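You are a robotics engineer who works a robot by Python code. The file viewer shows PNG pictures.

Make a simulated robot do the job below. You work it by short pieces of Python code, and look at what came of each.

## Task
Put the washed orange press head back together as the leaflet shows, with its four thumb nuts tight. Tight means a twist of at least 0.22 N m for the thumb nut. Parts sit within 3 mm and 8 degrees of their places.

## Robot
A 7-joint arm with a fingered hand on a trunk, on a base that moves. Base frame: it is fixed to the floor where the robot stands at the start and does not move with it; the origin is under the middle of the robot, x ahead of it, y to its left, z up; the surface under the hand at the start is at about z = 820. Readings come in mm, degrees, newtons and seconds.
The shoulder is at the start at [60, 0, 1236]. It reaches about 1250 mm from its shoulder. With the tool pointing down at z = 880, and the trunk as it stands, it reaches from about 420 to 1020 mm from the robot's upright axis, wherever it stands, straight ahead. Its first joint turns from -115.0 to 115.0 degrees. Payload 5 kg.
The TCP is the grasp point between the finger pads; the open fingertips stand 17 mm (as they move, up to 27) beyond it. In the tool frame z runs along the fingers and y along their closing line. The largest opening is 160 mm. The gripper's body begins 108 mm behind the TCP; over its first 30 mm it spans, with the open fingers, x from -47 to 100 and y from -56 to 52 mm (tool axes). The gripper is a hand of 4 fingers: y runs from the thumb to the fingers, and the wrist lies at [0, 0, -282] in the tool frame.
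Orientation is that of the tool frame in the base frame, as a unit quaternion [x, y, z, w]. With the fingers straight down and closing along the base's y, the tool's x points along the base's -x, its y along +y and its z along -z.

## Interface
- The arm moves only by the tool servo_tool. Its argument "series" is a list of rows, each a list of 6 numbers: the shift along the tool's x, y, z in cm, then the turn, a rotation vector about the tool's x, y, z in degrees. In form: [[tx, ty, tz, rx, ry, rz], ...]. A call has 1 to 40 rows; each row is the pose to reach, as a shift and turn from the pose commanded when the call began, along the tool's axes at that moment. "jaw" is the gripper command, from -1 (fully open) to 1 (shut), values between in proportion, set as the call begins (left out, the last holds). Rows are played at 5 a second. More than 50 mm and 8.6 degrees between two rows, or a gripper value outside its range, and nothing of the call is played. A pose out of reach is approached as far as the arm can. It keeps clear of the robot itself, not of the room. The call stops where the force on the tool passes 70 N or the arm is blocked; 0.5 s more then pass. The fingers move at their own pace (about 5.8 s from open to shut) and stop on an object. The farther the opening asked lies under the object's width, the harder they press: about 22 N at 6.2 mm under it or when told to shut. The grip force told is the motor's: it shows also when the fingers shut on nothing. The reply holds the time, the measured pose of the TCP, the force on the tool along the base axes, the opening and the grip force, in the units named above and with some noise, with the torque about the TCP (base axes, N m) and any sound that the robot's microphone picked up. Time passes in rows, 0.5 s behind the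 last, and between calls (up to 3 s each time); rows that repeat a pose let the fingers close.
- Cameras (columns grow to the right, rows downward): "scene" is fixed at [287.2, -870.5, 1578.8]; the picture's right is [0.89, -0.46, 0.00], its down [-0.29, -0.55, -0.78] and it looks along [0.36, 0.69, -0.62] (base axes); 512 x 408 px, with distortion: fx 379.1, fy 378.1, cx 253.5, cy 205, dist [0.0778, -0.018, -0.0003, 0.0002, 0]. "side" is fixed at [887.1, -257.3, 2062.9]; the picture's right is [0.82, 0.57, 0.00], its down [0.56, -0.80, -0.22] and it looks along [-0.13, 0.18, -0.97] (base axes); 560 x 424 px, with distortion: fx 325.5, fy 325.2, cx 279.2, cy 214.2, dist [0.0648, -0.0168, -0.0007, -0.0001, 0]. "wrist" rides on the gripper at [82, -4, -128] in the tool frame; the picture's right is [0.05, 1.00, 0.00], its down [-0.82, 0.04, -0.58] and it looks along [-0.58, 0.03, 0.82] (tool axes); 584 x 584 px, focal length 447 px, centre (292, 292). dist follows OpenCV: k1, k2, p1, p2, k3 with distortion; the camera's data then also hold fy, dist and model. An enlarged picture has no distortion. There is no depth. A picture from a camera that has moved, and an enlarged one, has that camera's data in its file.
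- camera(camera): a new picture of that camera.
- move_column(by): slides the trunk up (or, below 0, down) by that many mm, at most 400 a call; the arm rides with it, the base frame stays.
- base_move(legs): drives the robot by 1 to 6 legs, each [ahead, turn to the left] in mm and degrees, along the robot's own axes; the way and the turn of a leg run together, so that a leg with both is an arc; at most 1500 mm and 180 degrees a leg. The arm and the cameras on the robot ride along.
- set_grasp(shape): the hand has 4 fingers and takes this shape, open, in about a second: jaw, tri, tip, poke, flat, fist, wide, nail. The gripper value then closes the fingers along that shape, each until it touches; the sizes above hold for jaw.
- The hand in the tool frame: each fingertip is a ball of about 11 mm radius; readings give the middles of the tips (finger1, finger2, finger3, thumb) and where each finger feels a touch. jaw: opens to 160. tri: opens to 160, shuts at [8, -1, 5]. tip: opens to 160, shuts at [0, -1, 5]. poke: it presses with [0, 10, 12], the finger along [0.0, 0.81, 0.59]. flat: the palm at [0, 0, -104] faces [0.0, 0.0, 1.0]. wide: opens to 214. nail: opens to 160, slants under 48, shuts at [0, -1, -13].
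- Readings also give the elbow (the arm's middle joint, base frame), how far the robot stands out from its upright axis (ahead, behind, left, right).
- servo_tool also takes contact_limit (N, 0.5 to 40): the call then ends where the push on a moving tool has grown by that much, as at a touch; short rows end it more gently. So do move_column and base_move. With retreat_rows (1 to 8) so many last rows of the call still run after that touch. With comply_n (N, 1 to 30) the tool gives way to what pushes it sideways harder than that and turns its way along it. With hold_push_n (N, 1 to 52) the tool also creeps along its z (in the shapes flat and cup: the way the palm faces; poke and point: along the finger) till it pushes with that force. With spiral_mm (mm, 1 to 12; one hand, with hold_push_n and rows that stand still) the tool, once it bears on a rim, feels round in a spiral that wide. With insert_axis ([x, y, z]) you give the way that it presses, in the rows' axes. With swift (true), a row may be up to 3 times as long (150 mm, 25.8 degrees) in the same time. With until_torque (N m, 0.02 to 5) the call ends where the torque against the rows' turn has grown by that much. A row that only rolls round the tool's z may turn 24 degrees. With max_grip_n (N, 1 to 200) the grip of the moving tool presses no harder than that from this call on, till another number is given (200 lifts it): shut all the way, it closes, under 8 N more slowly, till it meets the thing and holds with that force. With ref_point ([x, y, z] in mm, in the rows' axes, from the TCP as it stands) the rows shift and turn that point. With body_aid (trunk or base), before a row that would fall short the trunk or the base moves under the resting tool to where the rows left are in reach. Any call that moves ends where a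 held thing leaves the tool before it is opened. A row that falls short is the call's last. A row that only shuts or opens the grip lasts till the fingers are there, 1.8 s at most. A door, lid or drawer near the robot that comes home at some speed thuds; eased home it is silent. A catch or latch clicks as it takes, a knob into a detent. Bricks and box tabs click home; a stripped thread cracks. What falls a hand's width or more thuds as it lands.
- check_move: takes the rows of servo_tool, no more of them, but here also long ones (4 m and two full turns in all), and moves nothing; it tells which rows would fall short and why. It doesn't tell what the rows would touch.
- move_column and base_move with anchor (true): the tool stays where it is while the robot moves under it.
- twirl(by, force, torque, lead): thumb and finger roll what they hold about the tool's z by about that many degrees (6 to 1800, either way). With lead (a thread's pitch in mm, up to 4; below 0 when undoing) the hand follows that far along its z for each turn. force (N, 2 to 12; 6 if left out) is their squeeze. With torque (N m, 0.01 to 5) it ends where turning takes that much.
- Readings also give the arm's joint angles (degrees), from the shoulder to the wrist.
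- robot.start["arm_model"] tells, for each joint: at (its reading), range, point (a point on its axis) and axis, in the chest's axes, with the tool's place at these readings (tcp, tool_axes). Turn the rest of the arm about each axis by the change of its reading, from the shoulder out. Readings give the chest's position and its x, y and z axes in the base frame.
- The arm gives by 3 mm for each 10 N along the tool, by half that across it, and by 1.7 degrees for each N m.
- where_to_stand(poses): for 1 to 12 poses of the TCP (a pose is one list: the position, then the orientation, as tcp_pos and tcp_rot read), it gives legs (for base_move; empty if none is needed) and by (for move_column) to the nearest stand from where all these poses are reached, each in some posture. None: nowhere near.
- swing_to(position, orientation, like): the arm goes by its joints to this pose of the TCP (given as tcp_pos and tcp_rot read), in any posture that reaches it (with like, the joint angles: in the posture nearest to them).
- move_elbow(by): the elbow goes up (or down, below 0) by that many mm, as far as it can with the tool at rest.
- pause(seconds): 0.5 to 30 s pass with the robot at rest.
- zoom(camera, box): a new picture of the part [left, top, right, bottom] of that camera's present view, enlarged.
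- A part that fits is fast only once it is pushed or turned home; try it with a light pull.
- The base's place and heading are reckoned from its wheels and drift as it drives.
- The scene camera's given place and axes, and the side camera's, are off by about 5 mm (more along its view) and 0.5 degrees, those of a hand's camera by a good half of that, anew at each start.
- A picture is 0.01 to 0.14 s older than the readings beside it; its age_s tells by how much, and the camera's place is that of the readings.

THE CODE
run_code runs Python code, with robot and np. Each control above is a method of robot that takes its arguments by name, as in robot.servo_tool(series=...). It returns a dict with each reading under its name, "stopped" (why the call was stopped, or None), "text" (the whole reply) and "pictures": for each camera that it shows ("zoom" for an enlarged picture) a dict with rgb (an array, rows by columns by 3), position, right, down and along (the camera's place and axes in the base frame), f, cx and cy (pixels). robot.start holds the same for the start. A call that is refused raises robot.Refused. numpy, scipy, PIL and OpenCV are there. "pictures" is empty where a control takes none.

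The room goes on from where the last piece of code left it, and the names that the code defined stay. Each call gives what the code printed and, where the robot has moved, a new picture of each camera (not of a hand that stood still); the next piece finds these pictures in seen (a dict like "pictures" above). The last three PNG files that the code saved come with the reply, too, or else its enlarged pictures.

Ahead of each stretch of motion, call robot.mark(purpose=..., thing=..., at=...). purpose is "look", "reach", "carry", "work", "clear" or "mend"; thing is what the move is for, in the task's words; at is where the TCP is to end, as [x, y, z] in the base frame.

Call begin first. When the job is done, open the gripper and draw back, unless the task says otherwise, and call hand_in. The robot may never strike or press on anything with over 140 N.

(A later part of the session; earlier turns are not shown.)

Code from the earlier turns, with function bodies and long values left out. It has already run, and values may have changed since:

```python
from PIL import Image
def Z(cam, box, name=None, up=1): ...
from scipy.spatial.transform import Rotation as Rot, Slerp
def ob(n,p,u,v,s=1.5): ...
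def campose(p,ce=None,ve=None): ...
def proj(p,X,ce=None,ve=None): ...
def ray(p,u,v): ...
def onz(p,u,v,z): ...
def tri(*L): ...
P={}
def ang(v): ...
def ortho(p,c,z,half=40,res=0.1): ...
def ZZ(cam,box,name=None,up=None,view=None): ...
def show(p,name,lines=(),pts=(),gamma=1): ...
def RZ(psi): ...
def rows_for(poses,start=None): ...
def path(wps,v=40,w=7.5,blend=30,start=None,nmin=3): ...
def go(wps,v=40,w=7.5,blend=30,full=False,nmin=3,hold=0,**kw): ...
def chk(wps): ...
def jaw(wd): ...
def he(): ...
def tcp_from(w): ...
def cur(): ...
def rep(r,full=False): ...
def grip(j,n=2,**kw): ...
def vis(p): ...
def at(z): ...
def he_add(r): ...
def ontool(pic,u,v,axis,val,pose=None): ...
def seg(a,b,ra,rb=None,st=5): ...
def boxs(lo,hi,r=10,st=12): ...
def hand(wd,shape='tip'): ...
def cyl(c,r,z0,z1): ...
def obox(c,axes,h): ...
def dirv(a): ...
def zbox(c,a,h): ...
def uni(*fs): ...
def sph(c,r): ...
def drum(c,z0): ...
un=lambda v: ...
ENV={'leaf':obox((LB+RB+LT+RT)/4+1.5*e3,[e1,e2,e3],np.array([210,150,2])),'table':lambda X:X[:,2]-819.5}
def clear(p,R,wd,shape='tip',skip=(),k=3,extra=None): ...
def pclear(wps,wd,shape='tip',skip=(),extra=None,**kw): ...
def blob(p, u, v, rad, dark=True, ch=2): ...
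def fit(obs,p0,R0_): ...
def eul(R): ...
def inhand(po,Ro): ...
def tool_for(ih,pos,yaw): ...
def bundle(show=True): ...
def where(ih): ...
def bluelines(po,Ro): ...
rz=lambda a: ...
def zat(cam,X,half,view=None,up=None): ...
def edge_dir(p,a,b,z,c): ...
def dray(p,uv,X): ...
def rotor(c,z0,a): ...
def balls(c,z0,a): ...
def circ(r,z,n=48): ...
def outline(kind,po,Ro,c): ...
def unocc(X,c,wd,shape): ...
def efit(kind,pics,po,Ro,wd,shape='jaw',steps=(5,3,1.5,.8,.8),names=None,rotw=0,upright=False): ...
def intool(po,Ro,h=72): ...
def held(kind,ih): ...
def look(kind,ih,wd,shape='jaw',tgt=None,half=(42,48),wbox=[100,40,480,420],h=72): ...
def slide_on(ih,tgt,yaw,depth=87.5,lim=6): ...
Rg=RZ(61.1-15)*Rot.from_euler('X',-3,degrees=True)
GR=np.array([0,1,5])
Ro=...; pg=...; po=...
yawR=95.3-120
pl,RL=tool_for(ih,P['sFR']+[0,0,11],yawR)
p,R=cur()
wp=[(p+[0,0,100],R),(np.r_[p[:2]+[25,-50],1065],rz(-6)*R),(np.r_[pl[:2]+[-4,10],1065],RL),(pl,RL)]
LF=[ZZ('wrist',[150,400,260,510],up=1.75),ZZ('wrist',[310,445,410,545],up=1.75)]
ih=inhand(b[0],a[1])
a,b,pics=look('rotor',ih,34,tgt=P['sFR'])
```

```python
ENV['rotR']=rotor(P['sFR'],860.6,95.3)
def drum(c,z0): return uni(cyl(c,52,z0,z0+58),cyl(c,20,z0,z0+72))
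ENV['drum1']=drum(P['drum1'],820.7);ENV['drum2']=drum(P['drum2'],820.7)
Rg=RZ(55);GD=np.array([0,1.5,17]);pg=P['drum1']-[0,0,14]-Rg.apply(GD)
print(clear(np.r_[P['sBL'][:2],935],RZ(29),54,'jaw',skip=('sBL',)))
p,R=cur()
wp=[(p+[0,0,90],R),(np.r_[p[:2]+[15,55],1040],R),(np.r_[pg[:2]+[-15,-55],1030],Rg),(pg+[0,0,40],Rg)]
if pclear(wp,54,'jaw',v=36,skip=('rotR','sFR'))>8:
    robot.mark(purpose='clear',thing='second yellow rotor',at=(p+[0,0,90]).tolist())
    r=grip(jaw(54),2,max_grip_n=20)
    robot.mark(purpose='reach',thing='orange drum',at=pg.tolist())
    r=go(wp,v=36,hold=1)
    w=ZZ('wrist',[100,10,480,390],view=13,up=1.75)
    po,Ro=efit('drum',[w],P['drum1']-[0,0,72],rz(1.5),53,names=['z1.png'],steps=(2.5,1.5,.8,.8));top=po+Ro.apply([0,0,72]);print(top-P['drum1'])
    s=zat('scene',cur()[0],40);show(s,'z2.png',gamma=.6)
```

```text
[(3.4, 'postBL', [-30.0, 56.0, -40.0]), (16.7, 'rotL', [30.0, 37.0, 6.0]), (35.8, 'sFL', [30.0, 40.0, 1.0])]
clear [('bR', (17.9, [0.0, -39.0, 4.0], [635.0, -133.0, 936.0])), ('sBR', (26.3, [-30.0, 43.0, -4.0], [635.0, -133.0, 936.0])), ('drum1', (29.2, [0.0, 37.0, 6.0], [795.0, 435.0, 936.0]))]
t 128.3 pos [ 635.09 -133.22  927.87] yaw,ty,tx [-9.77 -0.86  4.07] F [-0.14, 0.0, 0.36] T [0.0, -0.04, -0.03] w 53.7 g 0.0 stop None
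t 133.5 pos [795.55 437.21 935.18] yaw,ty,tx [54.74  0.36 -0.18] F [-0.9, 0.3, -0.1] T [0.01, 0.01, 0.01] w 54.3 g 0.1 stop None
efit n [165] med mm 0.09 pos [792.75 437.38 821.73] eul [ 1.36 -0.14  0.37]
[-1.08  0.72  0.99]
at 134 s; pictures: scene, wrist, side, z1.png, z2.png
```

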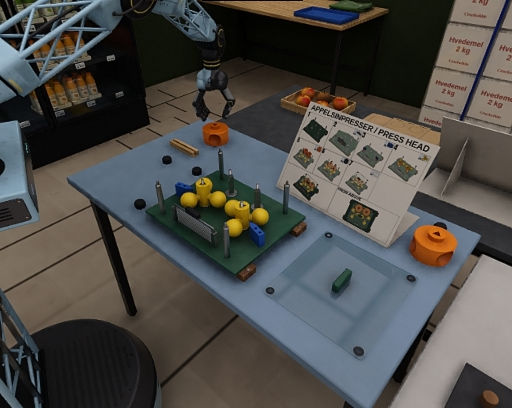

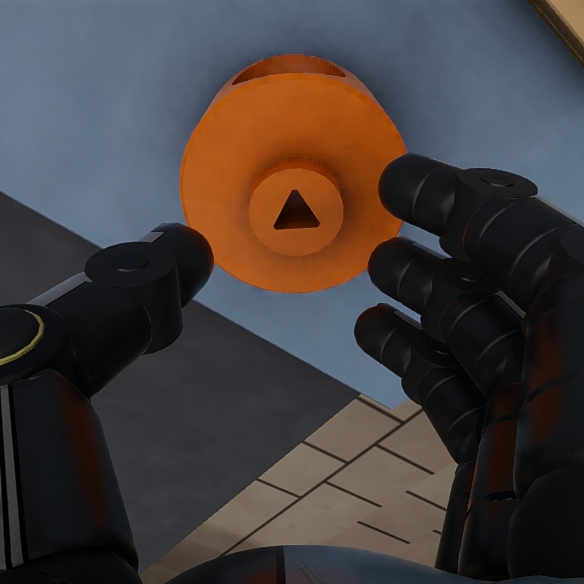

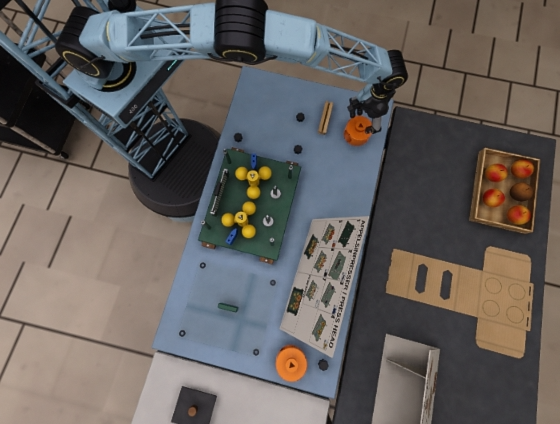

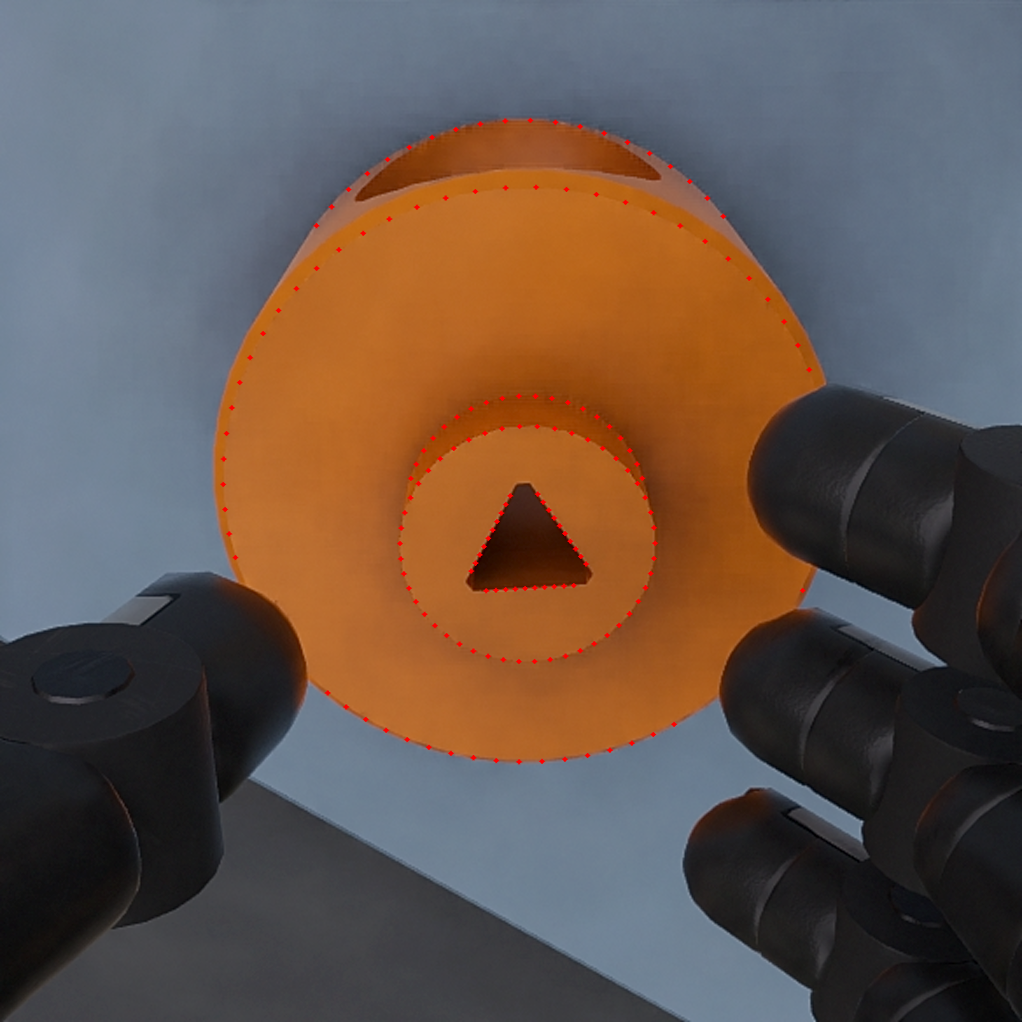

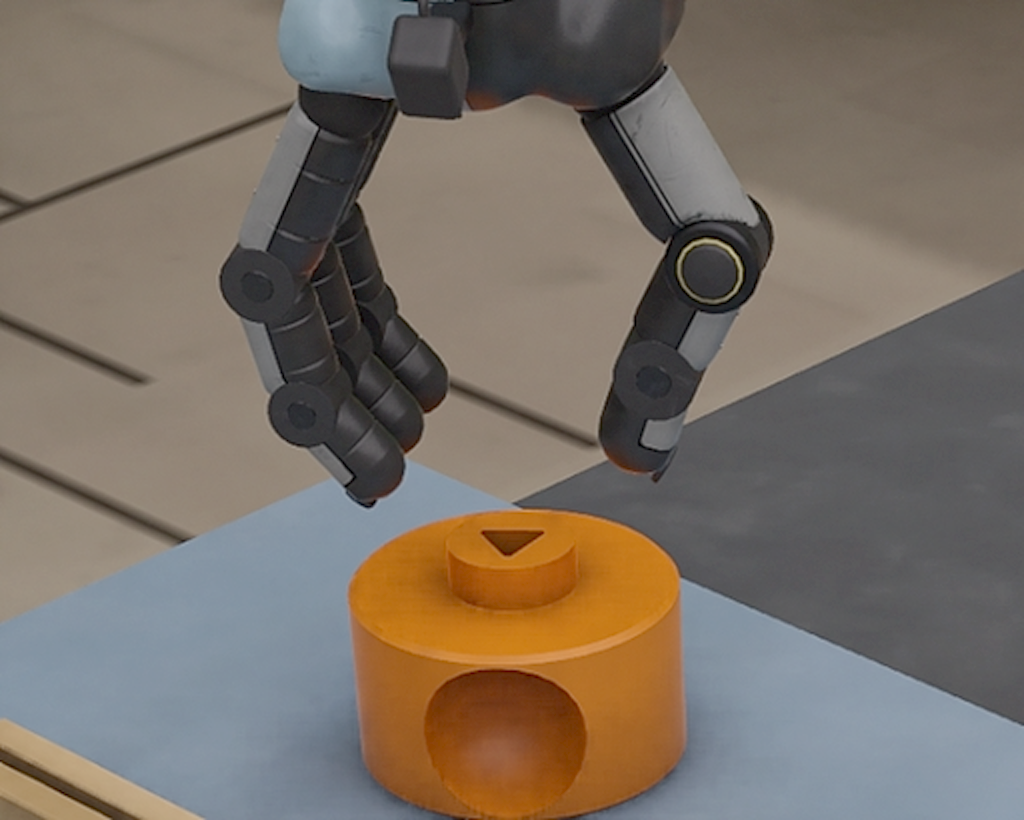

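```python
ob('drum1',w,*proj(w,top),2)
Rg=RZ(75);print(clear(np.r_[P['sBL'][:2],935],RZ(49),54,'jaw',skip=('sBL',)))
pg=top-[0,0,14]-Rg.apply(GD)
r=go([(pg+[0,0,12],Rg)],v=10,w=5)
r=go([(pg-[0,0,0.5],Rg)],v=2,contact_limit=2.5,full=True);print(cur()[1].inv().apply(top-cur()[0]))
s=zat('scene',cur()[0],40);show(s,'z2.png',gamma=.6)
```

```text
[(13.5, 'rotL', [30.0, 46.0, -9.0]), (19.3, 'postBL', [-30.0, 54.0, -35.0]), (23.4, 'sFL', [30.0, 46.0, -9.0])]
t 135.5 pos [794.04 435.57 908.09] yaw,ty,tx [75.02 -0.25 -0.32] F [-0.4, -0.3, 0.3] T [-0.02, 0.0, -0.02] w 54.3 g 0.0 stop None
t 137.8 pos [792.96 436.06 898.15] yaw,ty,tx [74.87 -0.15  0.49] F [0.0, -0.3, -0.5] T [0.01, 0.01, -0.02] w 54.3 g 0.0 stop None
time: 137.8
tcp_pos: [794.4, 436.4, 896.0]
tcp_rot: [-0.608, 0.794, 0.002, 0.003]
ft_force: [0.0, -0.3, -0.5]
wrist_torque: [0.01, 0.01, -0.02]
gripper_width: 54.3
grasp_force: 0.0
shape: jaw
fingertips: [[31.0, 37.2, 5.8], [0.2, 38.5, 6.6], [-30.3, 37.0, 5.7], [0.1, -39.7, 3.9]]
joint angles: [-16.2, 65.8, 28.5, 65.5, -31.3, 55.6, -117.3]
elbow: [508.8, 151.0, 1406.5]
joints allow a turn about the tool's z of: [330.0, -60.0]
trunk travel left (down, up): [-591.0, 399.0]
robot x, y, heading: [2.1, -2.1, -0.1]
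stands out: [883.0, 310.0, 501.0, 350.0]
chest position: [-0.1, -0.2, 1236.3]
chest axes: [[1.0, 0.0, -0.0001], [0.0, 1.0, -0.0002], [0.0001, 0.0002, 1.0]]
[-0.69  0.59  4.43]
at 138 s; pictures: scene, wrist, side, z2.png
```

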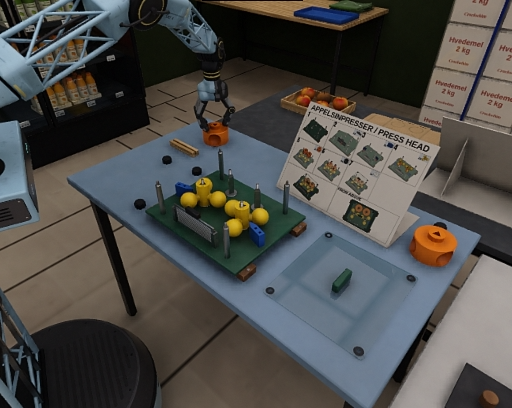

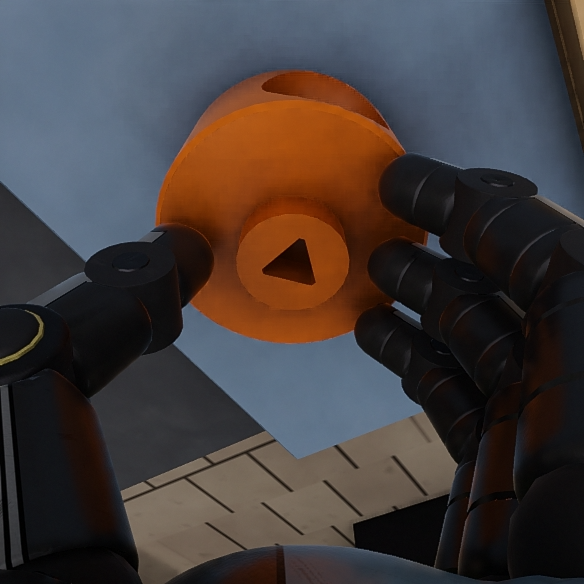

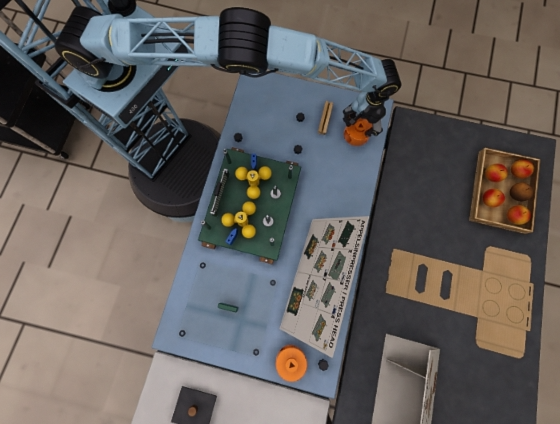

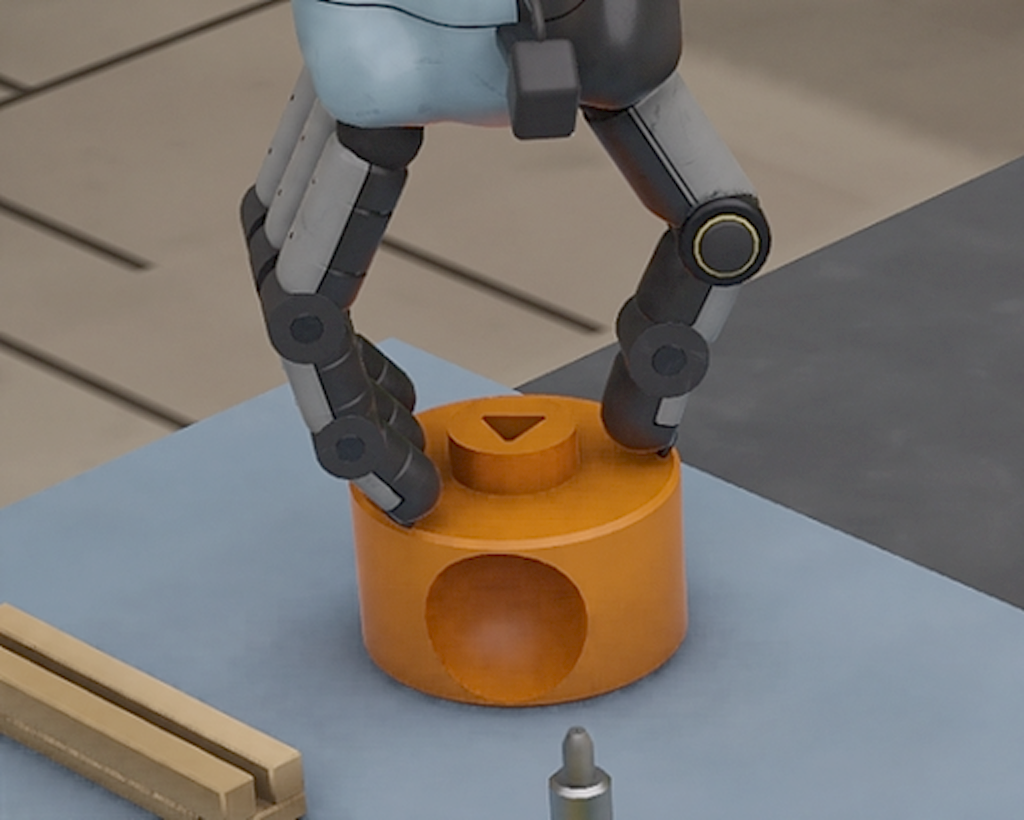

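```python
r=rep(robot.servo_tool(series=[[0]*6]*5,hold_push_n=4))
w=ZZ('wrist',[100,40,480,420],view=13.5,up=1.75);po,Ro=efit('drum',[w],po,Ro,54,steps=(2.5,1.5,.8,.8));intool(po,Ro)
if 'touch' in r or r['ft_force'][2]>2:
    r=rep(robot.servo_tool(series=[[0]*6]*7,hold_push_n=4,jaw=jaw(22),max_grip_n=14),True)
    w=ZZ('wrist',[100,40,480,420],view=13.5,up=1.75);po,Ro=efit('drum',[w],po,Ro,34,steps=(2.5,1.5,.8,.8),names=['z1.png']);intool(po,Ro)
s=zat('scene',cur()[0],40);show(s,'z2.png',gamma=.6)
```

```text
t 139.0 pos [794.13 435.76 896.88] yaw,ty,tx [74.8   0.    0.27] F [-0.49, -0.32, 3.74] T [-0.11, 0.16, 0.02] w 54.1 g 0.2 stop None
   touch [[32.5, 36.4, 19.2], None, None, [6.0, -44.2, 19.2]]
efit n [159] med mm 0.1 pos [793.77 436.34 820.73] eul [ 1.23 -0.34  0.08]
top in tool [-0.23  0.88  4.15] axis [-0.1   0.38]
t 141.2 pos [795.45 435.12 895.33] yaw,ty,tx [74.92  0.23  0.49] F [0.84, -0.47, 3.57] T [0.02, 0.23, -0.01] w 36.3 g 13.8 stop None
time: 141.2
tcp_pos: [795.3, 436.2, 895.7]
tcp_rot: [-0.608, 0.794, 0.004, 0.001]
ft_force: [0.5, -1.2, 5.8]
mean force: [0.84, -0.47, 3.57]
wrist_torque: [0.02, 0.23, -0.01]
gripper_width: 36.3
grasp_force: 13.8
shape: jaw
fingertips: [[29.8, 22.3, 4.7], [-0.4, 31.0, 6.4], [-30.6, 21.8, 4.2], [0.0, -28.7, 2.9]]
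touch: [-, [1.7, 26.5, 12.0], -, [-0.4, -19.2, 5.5]]
joint angles: [-16.2, 66.1, 28.6, 65.1, -31.2, 55.9, -117.5]
elbow: [503.8, 151.1, 1404.9]
joints allow a turn about the tool's z of: [330.0, -60.0]
trunk travel left (down, up): [-591.0, 399.0]
robot x, y, heading: [2.1, -2.1, -0.1]
stands out: [879.0, 310.0, 501.0, 350.0]
chest position: [-0.3, -0.4, 1236.3]
chest axes: [[1.0, -0.0001, 0.0001], [0.0001, 1.0, -0.0001], [-0.0001, 0.0001, 1.0]]
efit n [144] med mm 0.08 pos [793.49 435.89 819.89] eul [ 1.35 -0.25  0.15]
top in tool [0.05 2.33 3.45] axis [-0.21  0.56]
at 141 s; pictures: scene, wrist, side, z1.png, z2.png
```

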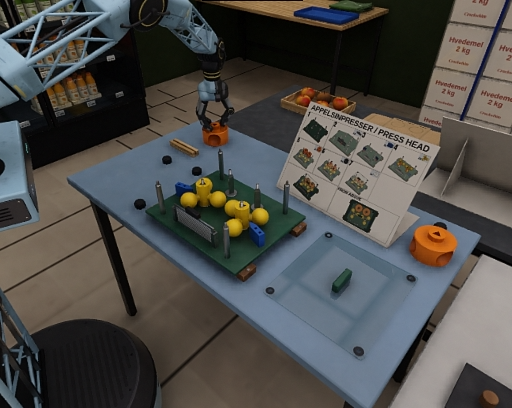

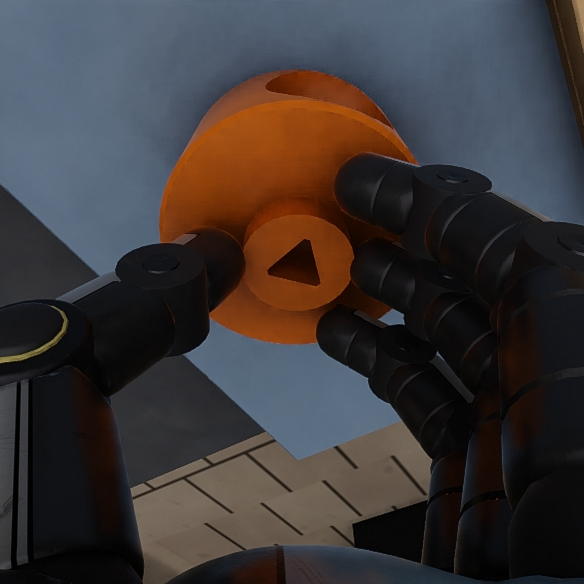

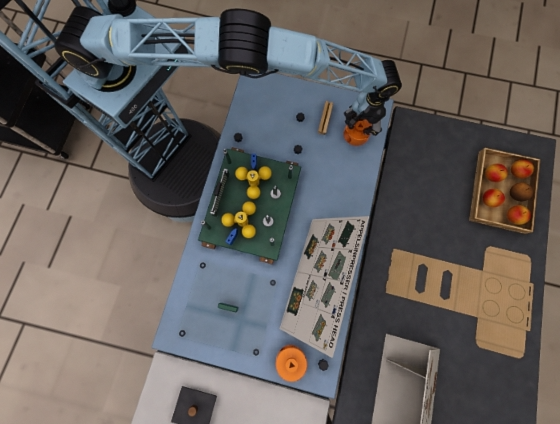

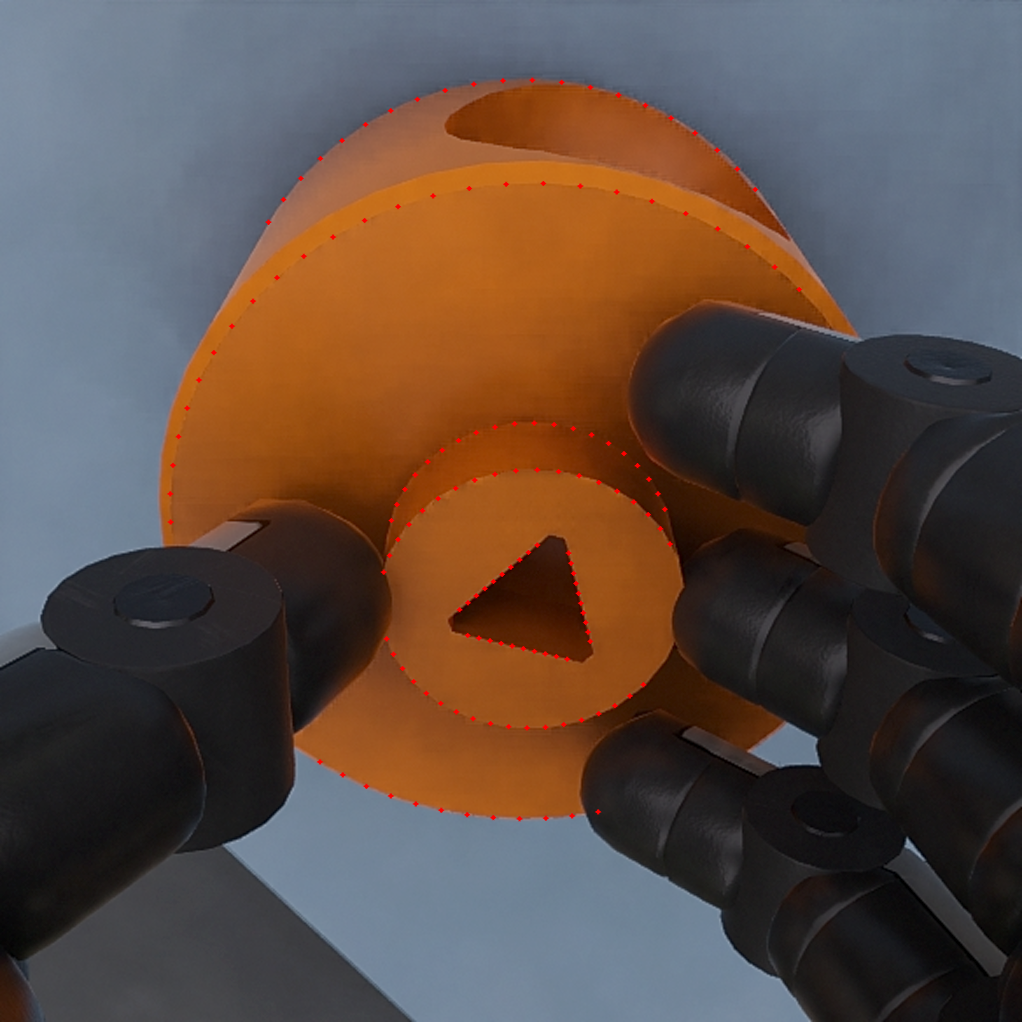

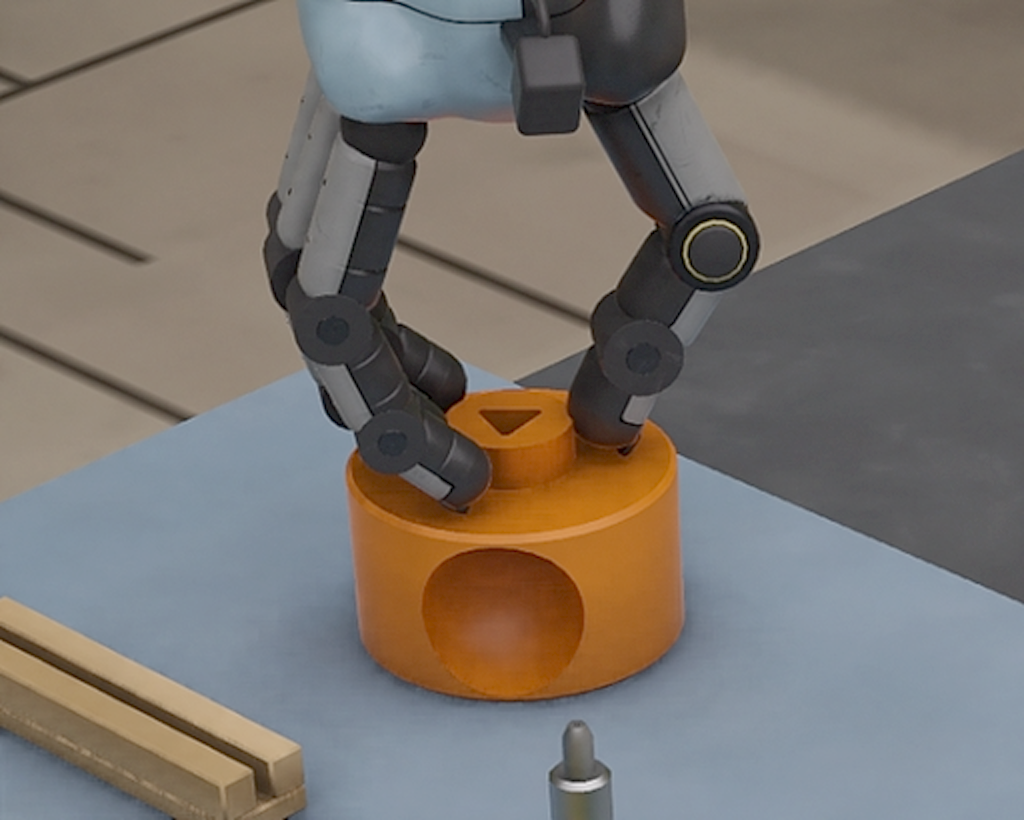

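```python
ih=inhand(po,Ro)
robot.mark(purpose='carry',thing='orange drum',at=[float(P['sBL'][0]),float(P['sBL'][1]),936])
p,R=cur();r=go([(p+[0,0,10],R)],v=4,hold=3)
w=ZZ('wrist',[100,40,480,420],view=13.5,up=1.75);po,Ro=efit('drum',[w],*where(ih),34,steps=(2.5,1.5,.8,.8),names=['z1.png']);intool(po,Ro);print(r['fingertips'])
s=zat('scene',cur()[0],40);show(s,'z2.png',gamma=.6)
```

```text
t 143.1 pos [793.68 436.29 903.59] yaw,ty,tx [74.9  -0.05  0.34] F [0.41, 0.17, -2.57] T [0.03, -0.02, 0.05] w 34.9 g 13.5 stop None
   touch [None, [0.7, 23.6, 6.2], None, [-0.2, -20.0, 5.9]]
efit n [147] med mm 0.1 pos [792.8  437.09 827.53] eul [ 1.64 -1.74  0.03]
top in tool [0.09 3.15 4.1 ] axis [0.14 1.71]
[[29.5, 21.5, 4.4], [0.2, 31.5, 5.8], [-30.2, 20.9, 4.9], [0.3, -27.6, 2.9]]
at 143 s; pictures: scene, wrist, side, z1.png, z2.png
```

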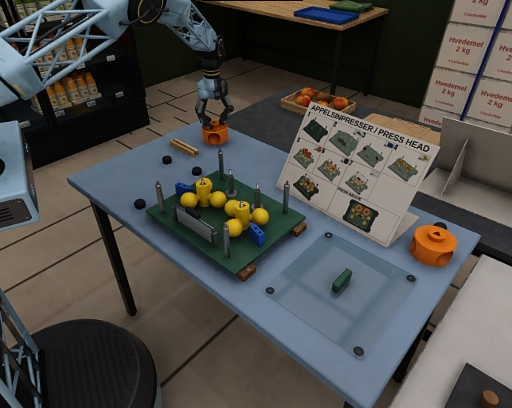

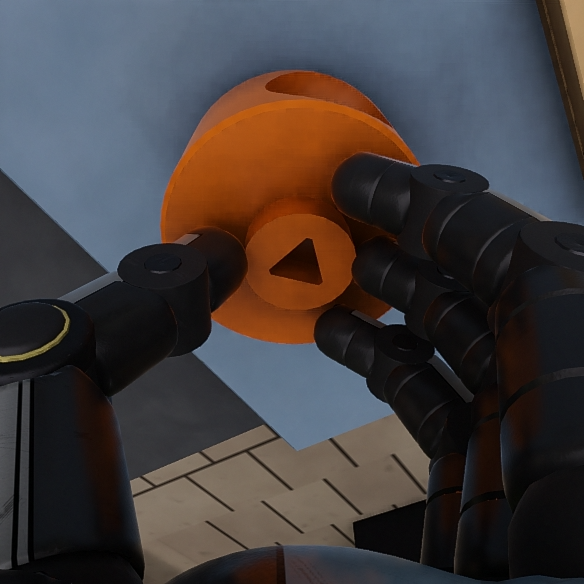

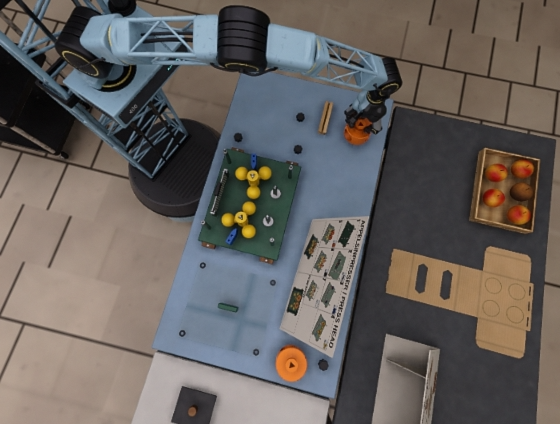

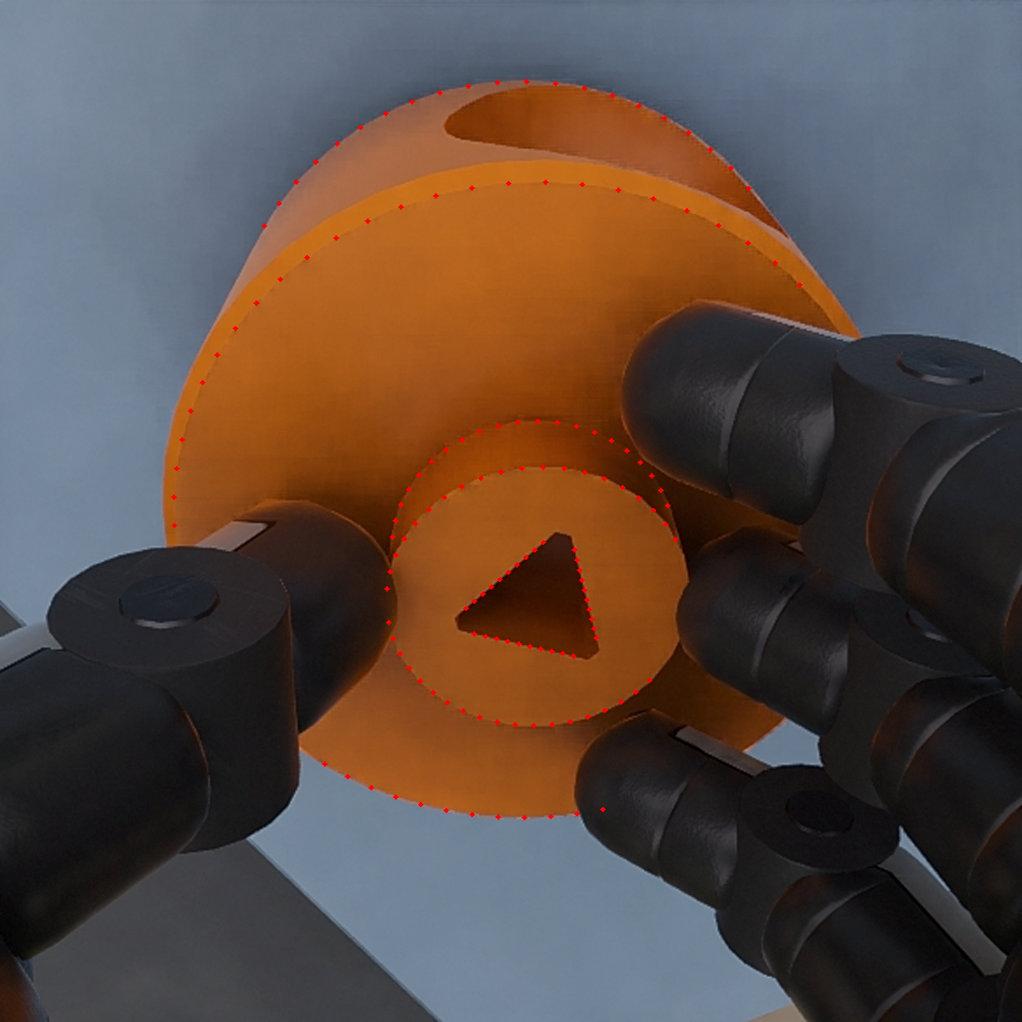

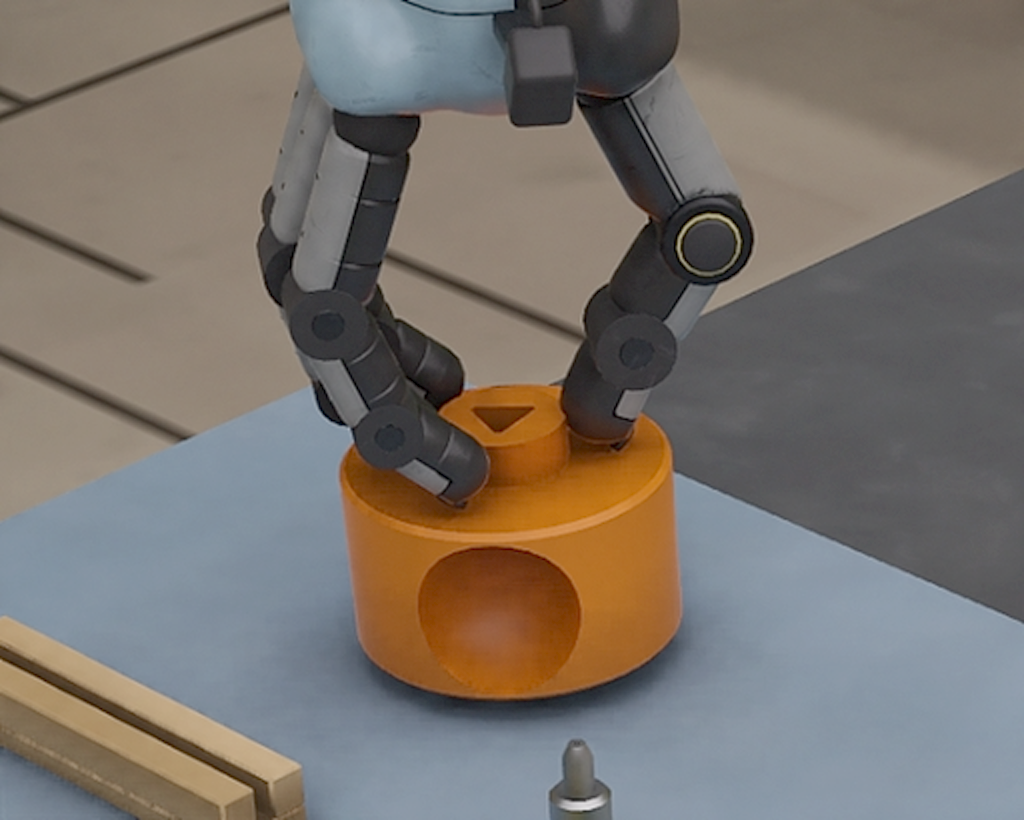

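```python
ih=inhand(po,Ro);del ENV['drum1'];z0=ih[0][2]
p,R=cur()
r=go([([765,300,918],R)],v=22)
w=ZZ('wrist',[100,40,480,420],view=13.5,up=1.75);po,Ro=efit('drum',[w],*where(ih),34,steps=(2.5,1.5,.8,.8));intool(po,Ro);ih=inhand(po,Ro)
yawD=95.3-120
pl,RL=tool_for(ih,P['sBL']+[0,0,11],yawD);p,R=cur()
print(clear(pl-[0,0,98],RL,54,'jaw',skip=('sBL','plate'),extra=held('drum',ih)))
wp=[([755,225,1000],R),([740,150,1075],rz(-12)*R),(np.r_[pl[:2]+[6,6],1075],RL),(pl,RL)]
if ih[0][2]-z0<0.6 and pclear(wp,36,'jaw',extra=held('drum',ih),v=22,blend=25,skip=('table',))>7:
    r=go(wp,v=22,blend=25,hold=1)
    a,b,pics=look('drum',ih,34,tgt=P['sBL'])
```

```text
t 145.6 pos [765.74 298.87 918.25] yaw,ty,tx [75.    0.39  0.41] F [-0.9, -0.2, -2.4] T [-0.01, -0.03, 0.0] w 33.8 g 13.8 stop None
   touch [None, [1.5, 23.8, 6.0], None, [0.2, -18.7, 5.8]]
efit n [147] med mm 0.09 pos [763.68 299.89 841.99] eul [ 1.62 -0.74  0.24]
top in tool [0.1  3.05 4.29] axis [0.13 1.13]
[(5.9, 'rotL', [45.0, 13.0, 41.0]), (18.7, 'postBL', [-30.0, 54.0, -35.0]), (26.2, 'sFL', [30.0, 43.0, -4.0])]
clear [('sBL', (12.7, [-0.0, 2.0, 51.0], [676.0, 28.0, 1035.0])), ('postBL', (21.3, [42.0, 20.0, 71.0], [741.0, 157.0, 1066.0])), ('rotL', (37.2, [33.0, 33.0, 71.0], [676.0, 28.0, 1035.0]))]
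t 150.1 pos [ 676.18   28.08 1033.61] yaw,ty,tx [48.88  0.74  0.53] F [0.2, -0.3, -2.6] T [0.01, 0.02, -0.03] w 33.1 g 14.3 stop None
   touch [None, [0.6, 24.2, 6.2], None, [0.1, -18.7, 5.0]]
efit n [146] med mm 0.08 pos [673.61  29.88 957.62] eul [-24.2    0.07  -0.09]
top in tool [0.19 3.07 4.04] axis [-0.02  0.91]
efit n [160, 59] med mm 0.09 pos [673.58  29.59 956.58] eul [-24.2    0.09  -0.23]
wrist [0.22 0.16 9.94] fixed [ 0.19 -0.12  8.91]
at 150 s; pictures: scene, wrist, side, z3.png, z1.png, z2.png
```

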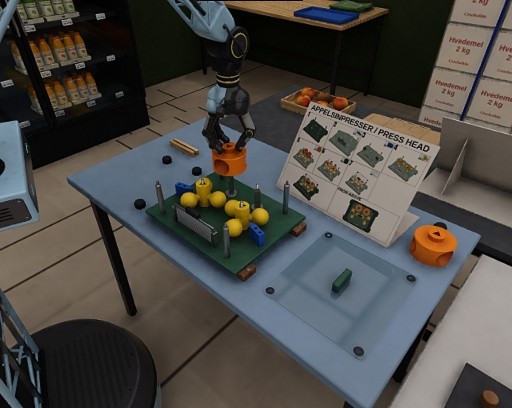

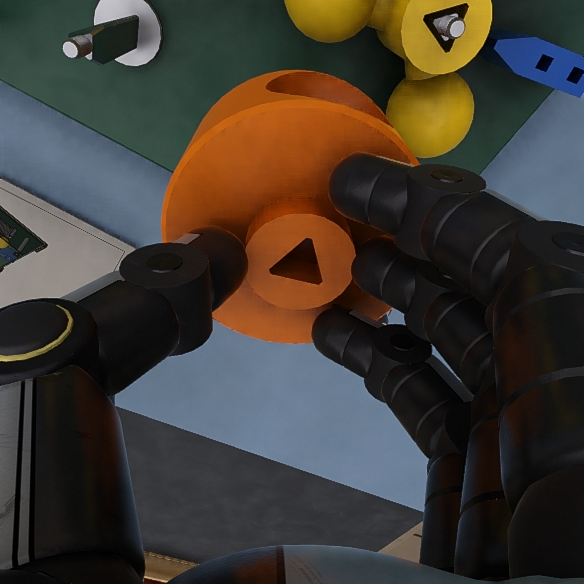

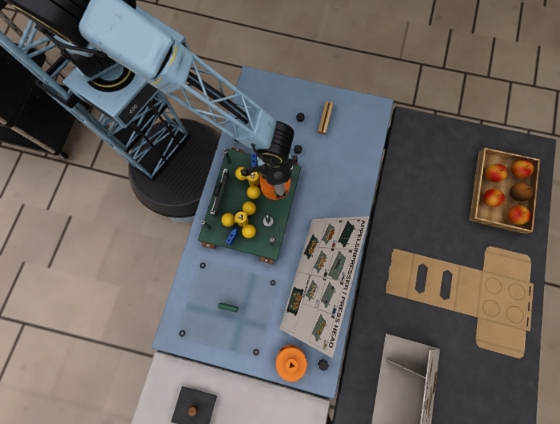

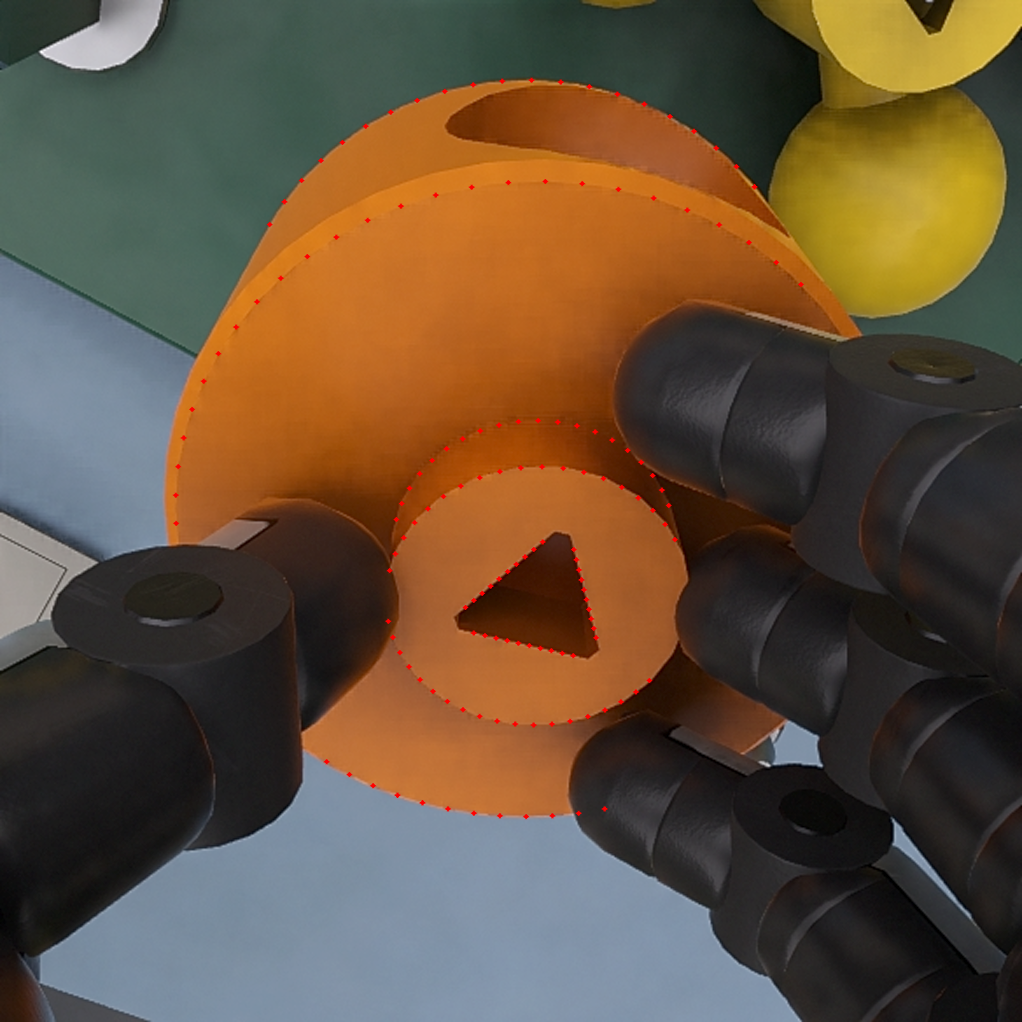

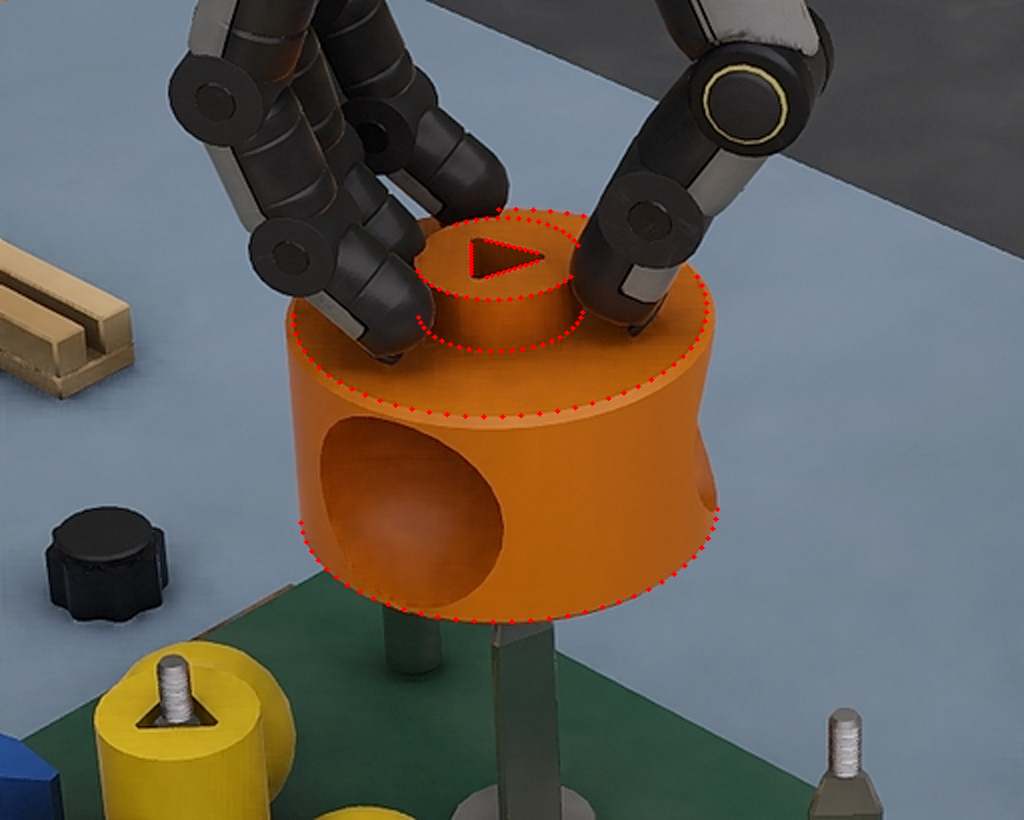

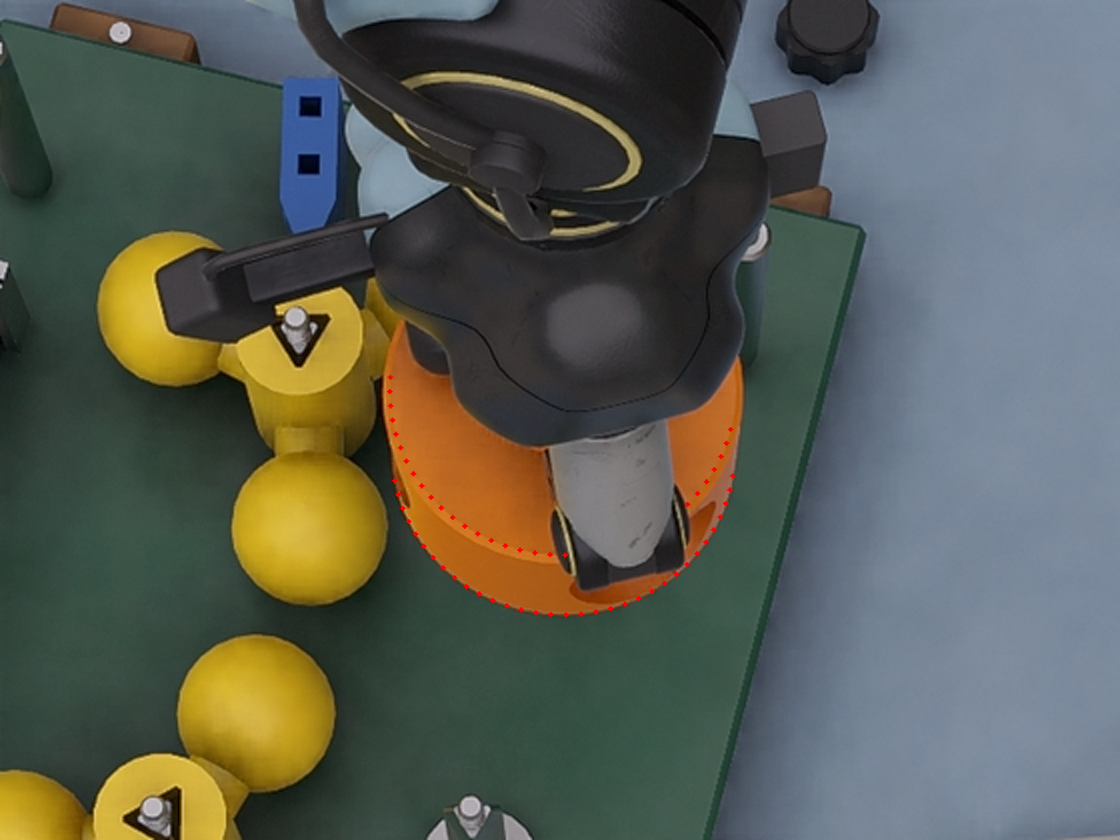

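```python
ih=inhand(b[0],a[1])
r=slide_on(ih,P['sBL'],yawD)
a,b,pics=look('drum',ih,34,tgt=P['sBL'])
print(r['text'])
z=ZZ('side',[0,0,400,300],'z2.png');z_=ZZ('scene',[0,100,385,408]);show(z_,'z3.png',gamma=.6)
```

```text
t 151.8 pos [ 674.81   27.97 1016.18] yaw,ty,tx [48.42  0.47  0.91] F [-0.2, 0.0, -2.6] T [-0.02, -0.01, -0.02] w 32.3 g 14.3 stop None
   touch [None, [1.4, 21.9, 6.1], None, [-1.4, -18.2, 4.6]]
e [-0.81  0.31 -8.52] [-24.66  -0.2    0.3 ]
t 156.7 pos [676.01  26.39 937.89] yaw,ty,tx [48.47  0.52  0.89] F [-0.2, 0.1, -0.5] T [0.01, -0.03, 0.0] w 31.9 g 14.1 stop stopped in row 20: the force on the tool changed by as much as was asked; the commanded pose now lies on the row's line, as far along as the tool got
   touch [None, [1.1, 23.0, 6.0], None, [-1.2, -17.6, 5.1]]
   stopped in row 20 the force on the tool changed by as much as was asked; the commanded pose now lies on the row's line, as far along as the tool got
e [  0.31  -1.31 -86.82]
efit n [143] med mm 0.09 pos [673.37  28.6  861.57] eul [-24.59   0.42   0.48]
top in tool [0.22 2.56 4.37] axis [-0.24  0.35]
efit n [156, 47] med mm 0.12 pos [673.19  30.02 860.87] eul [-24.58   0.42   0.45]
wrist [ -0.02  -1.12 -86.11] fixed [ -0.2    0.31 -86.81]
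time: 156.7
tcp_pos: [675.5, 27.7, 937.2]
tcp_rot: [-0.41, 0.912, 0.009, 0.0]
ft_force: [-0.2, 0.1, -0.5]
wrist_torque: [0.01, -0.03, 0.0]
gripper_width: 31.9
grasp_force: 14.1
shape: jaw
fingertips: [[30.1, 20.1, 3.8], [0.4, 31.6, 5.8], [-29.6, 19.7, 4.1], [-0.2, -27.7, 4.2]]
touch: [-, [1.1, 23.0, 6.0], -, [-1.2, -17.6, 5.1]]
joint angles: [16.0, 41.7, 23.3, 110.5, -26.6, 33.5, -113.9]
elbow: [413.0, -82.2, 1581.2]
joints allow a turn about the tool's z of: [360.0, -90.0]
trunk travel left (down, up): [-591.0, 399.0]
robot x, y, heading: [2.1, -2.1, -0.1]
stands out: [748.0, 310.0, 350.0, 350.0]
chest position: [0.0, -0.4, 1236.2]
chest axes: [[1.0, 0.0, -0.0002], [0.0, 1.0, -0.0001], [0.0002, 0.0001, 1.0]]
stopped in row 20: the force on the tool changed by as much as was asked; the commanded pose now lies on the row's line, as far along as the tool got
at 157 s; pictures: scene, wrist, side, z1.png, z2.png, z3.png
```

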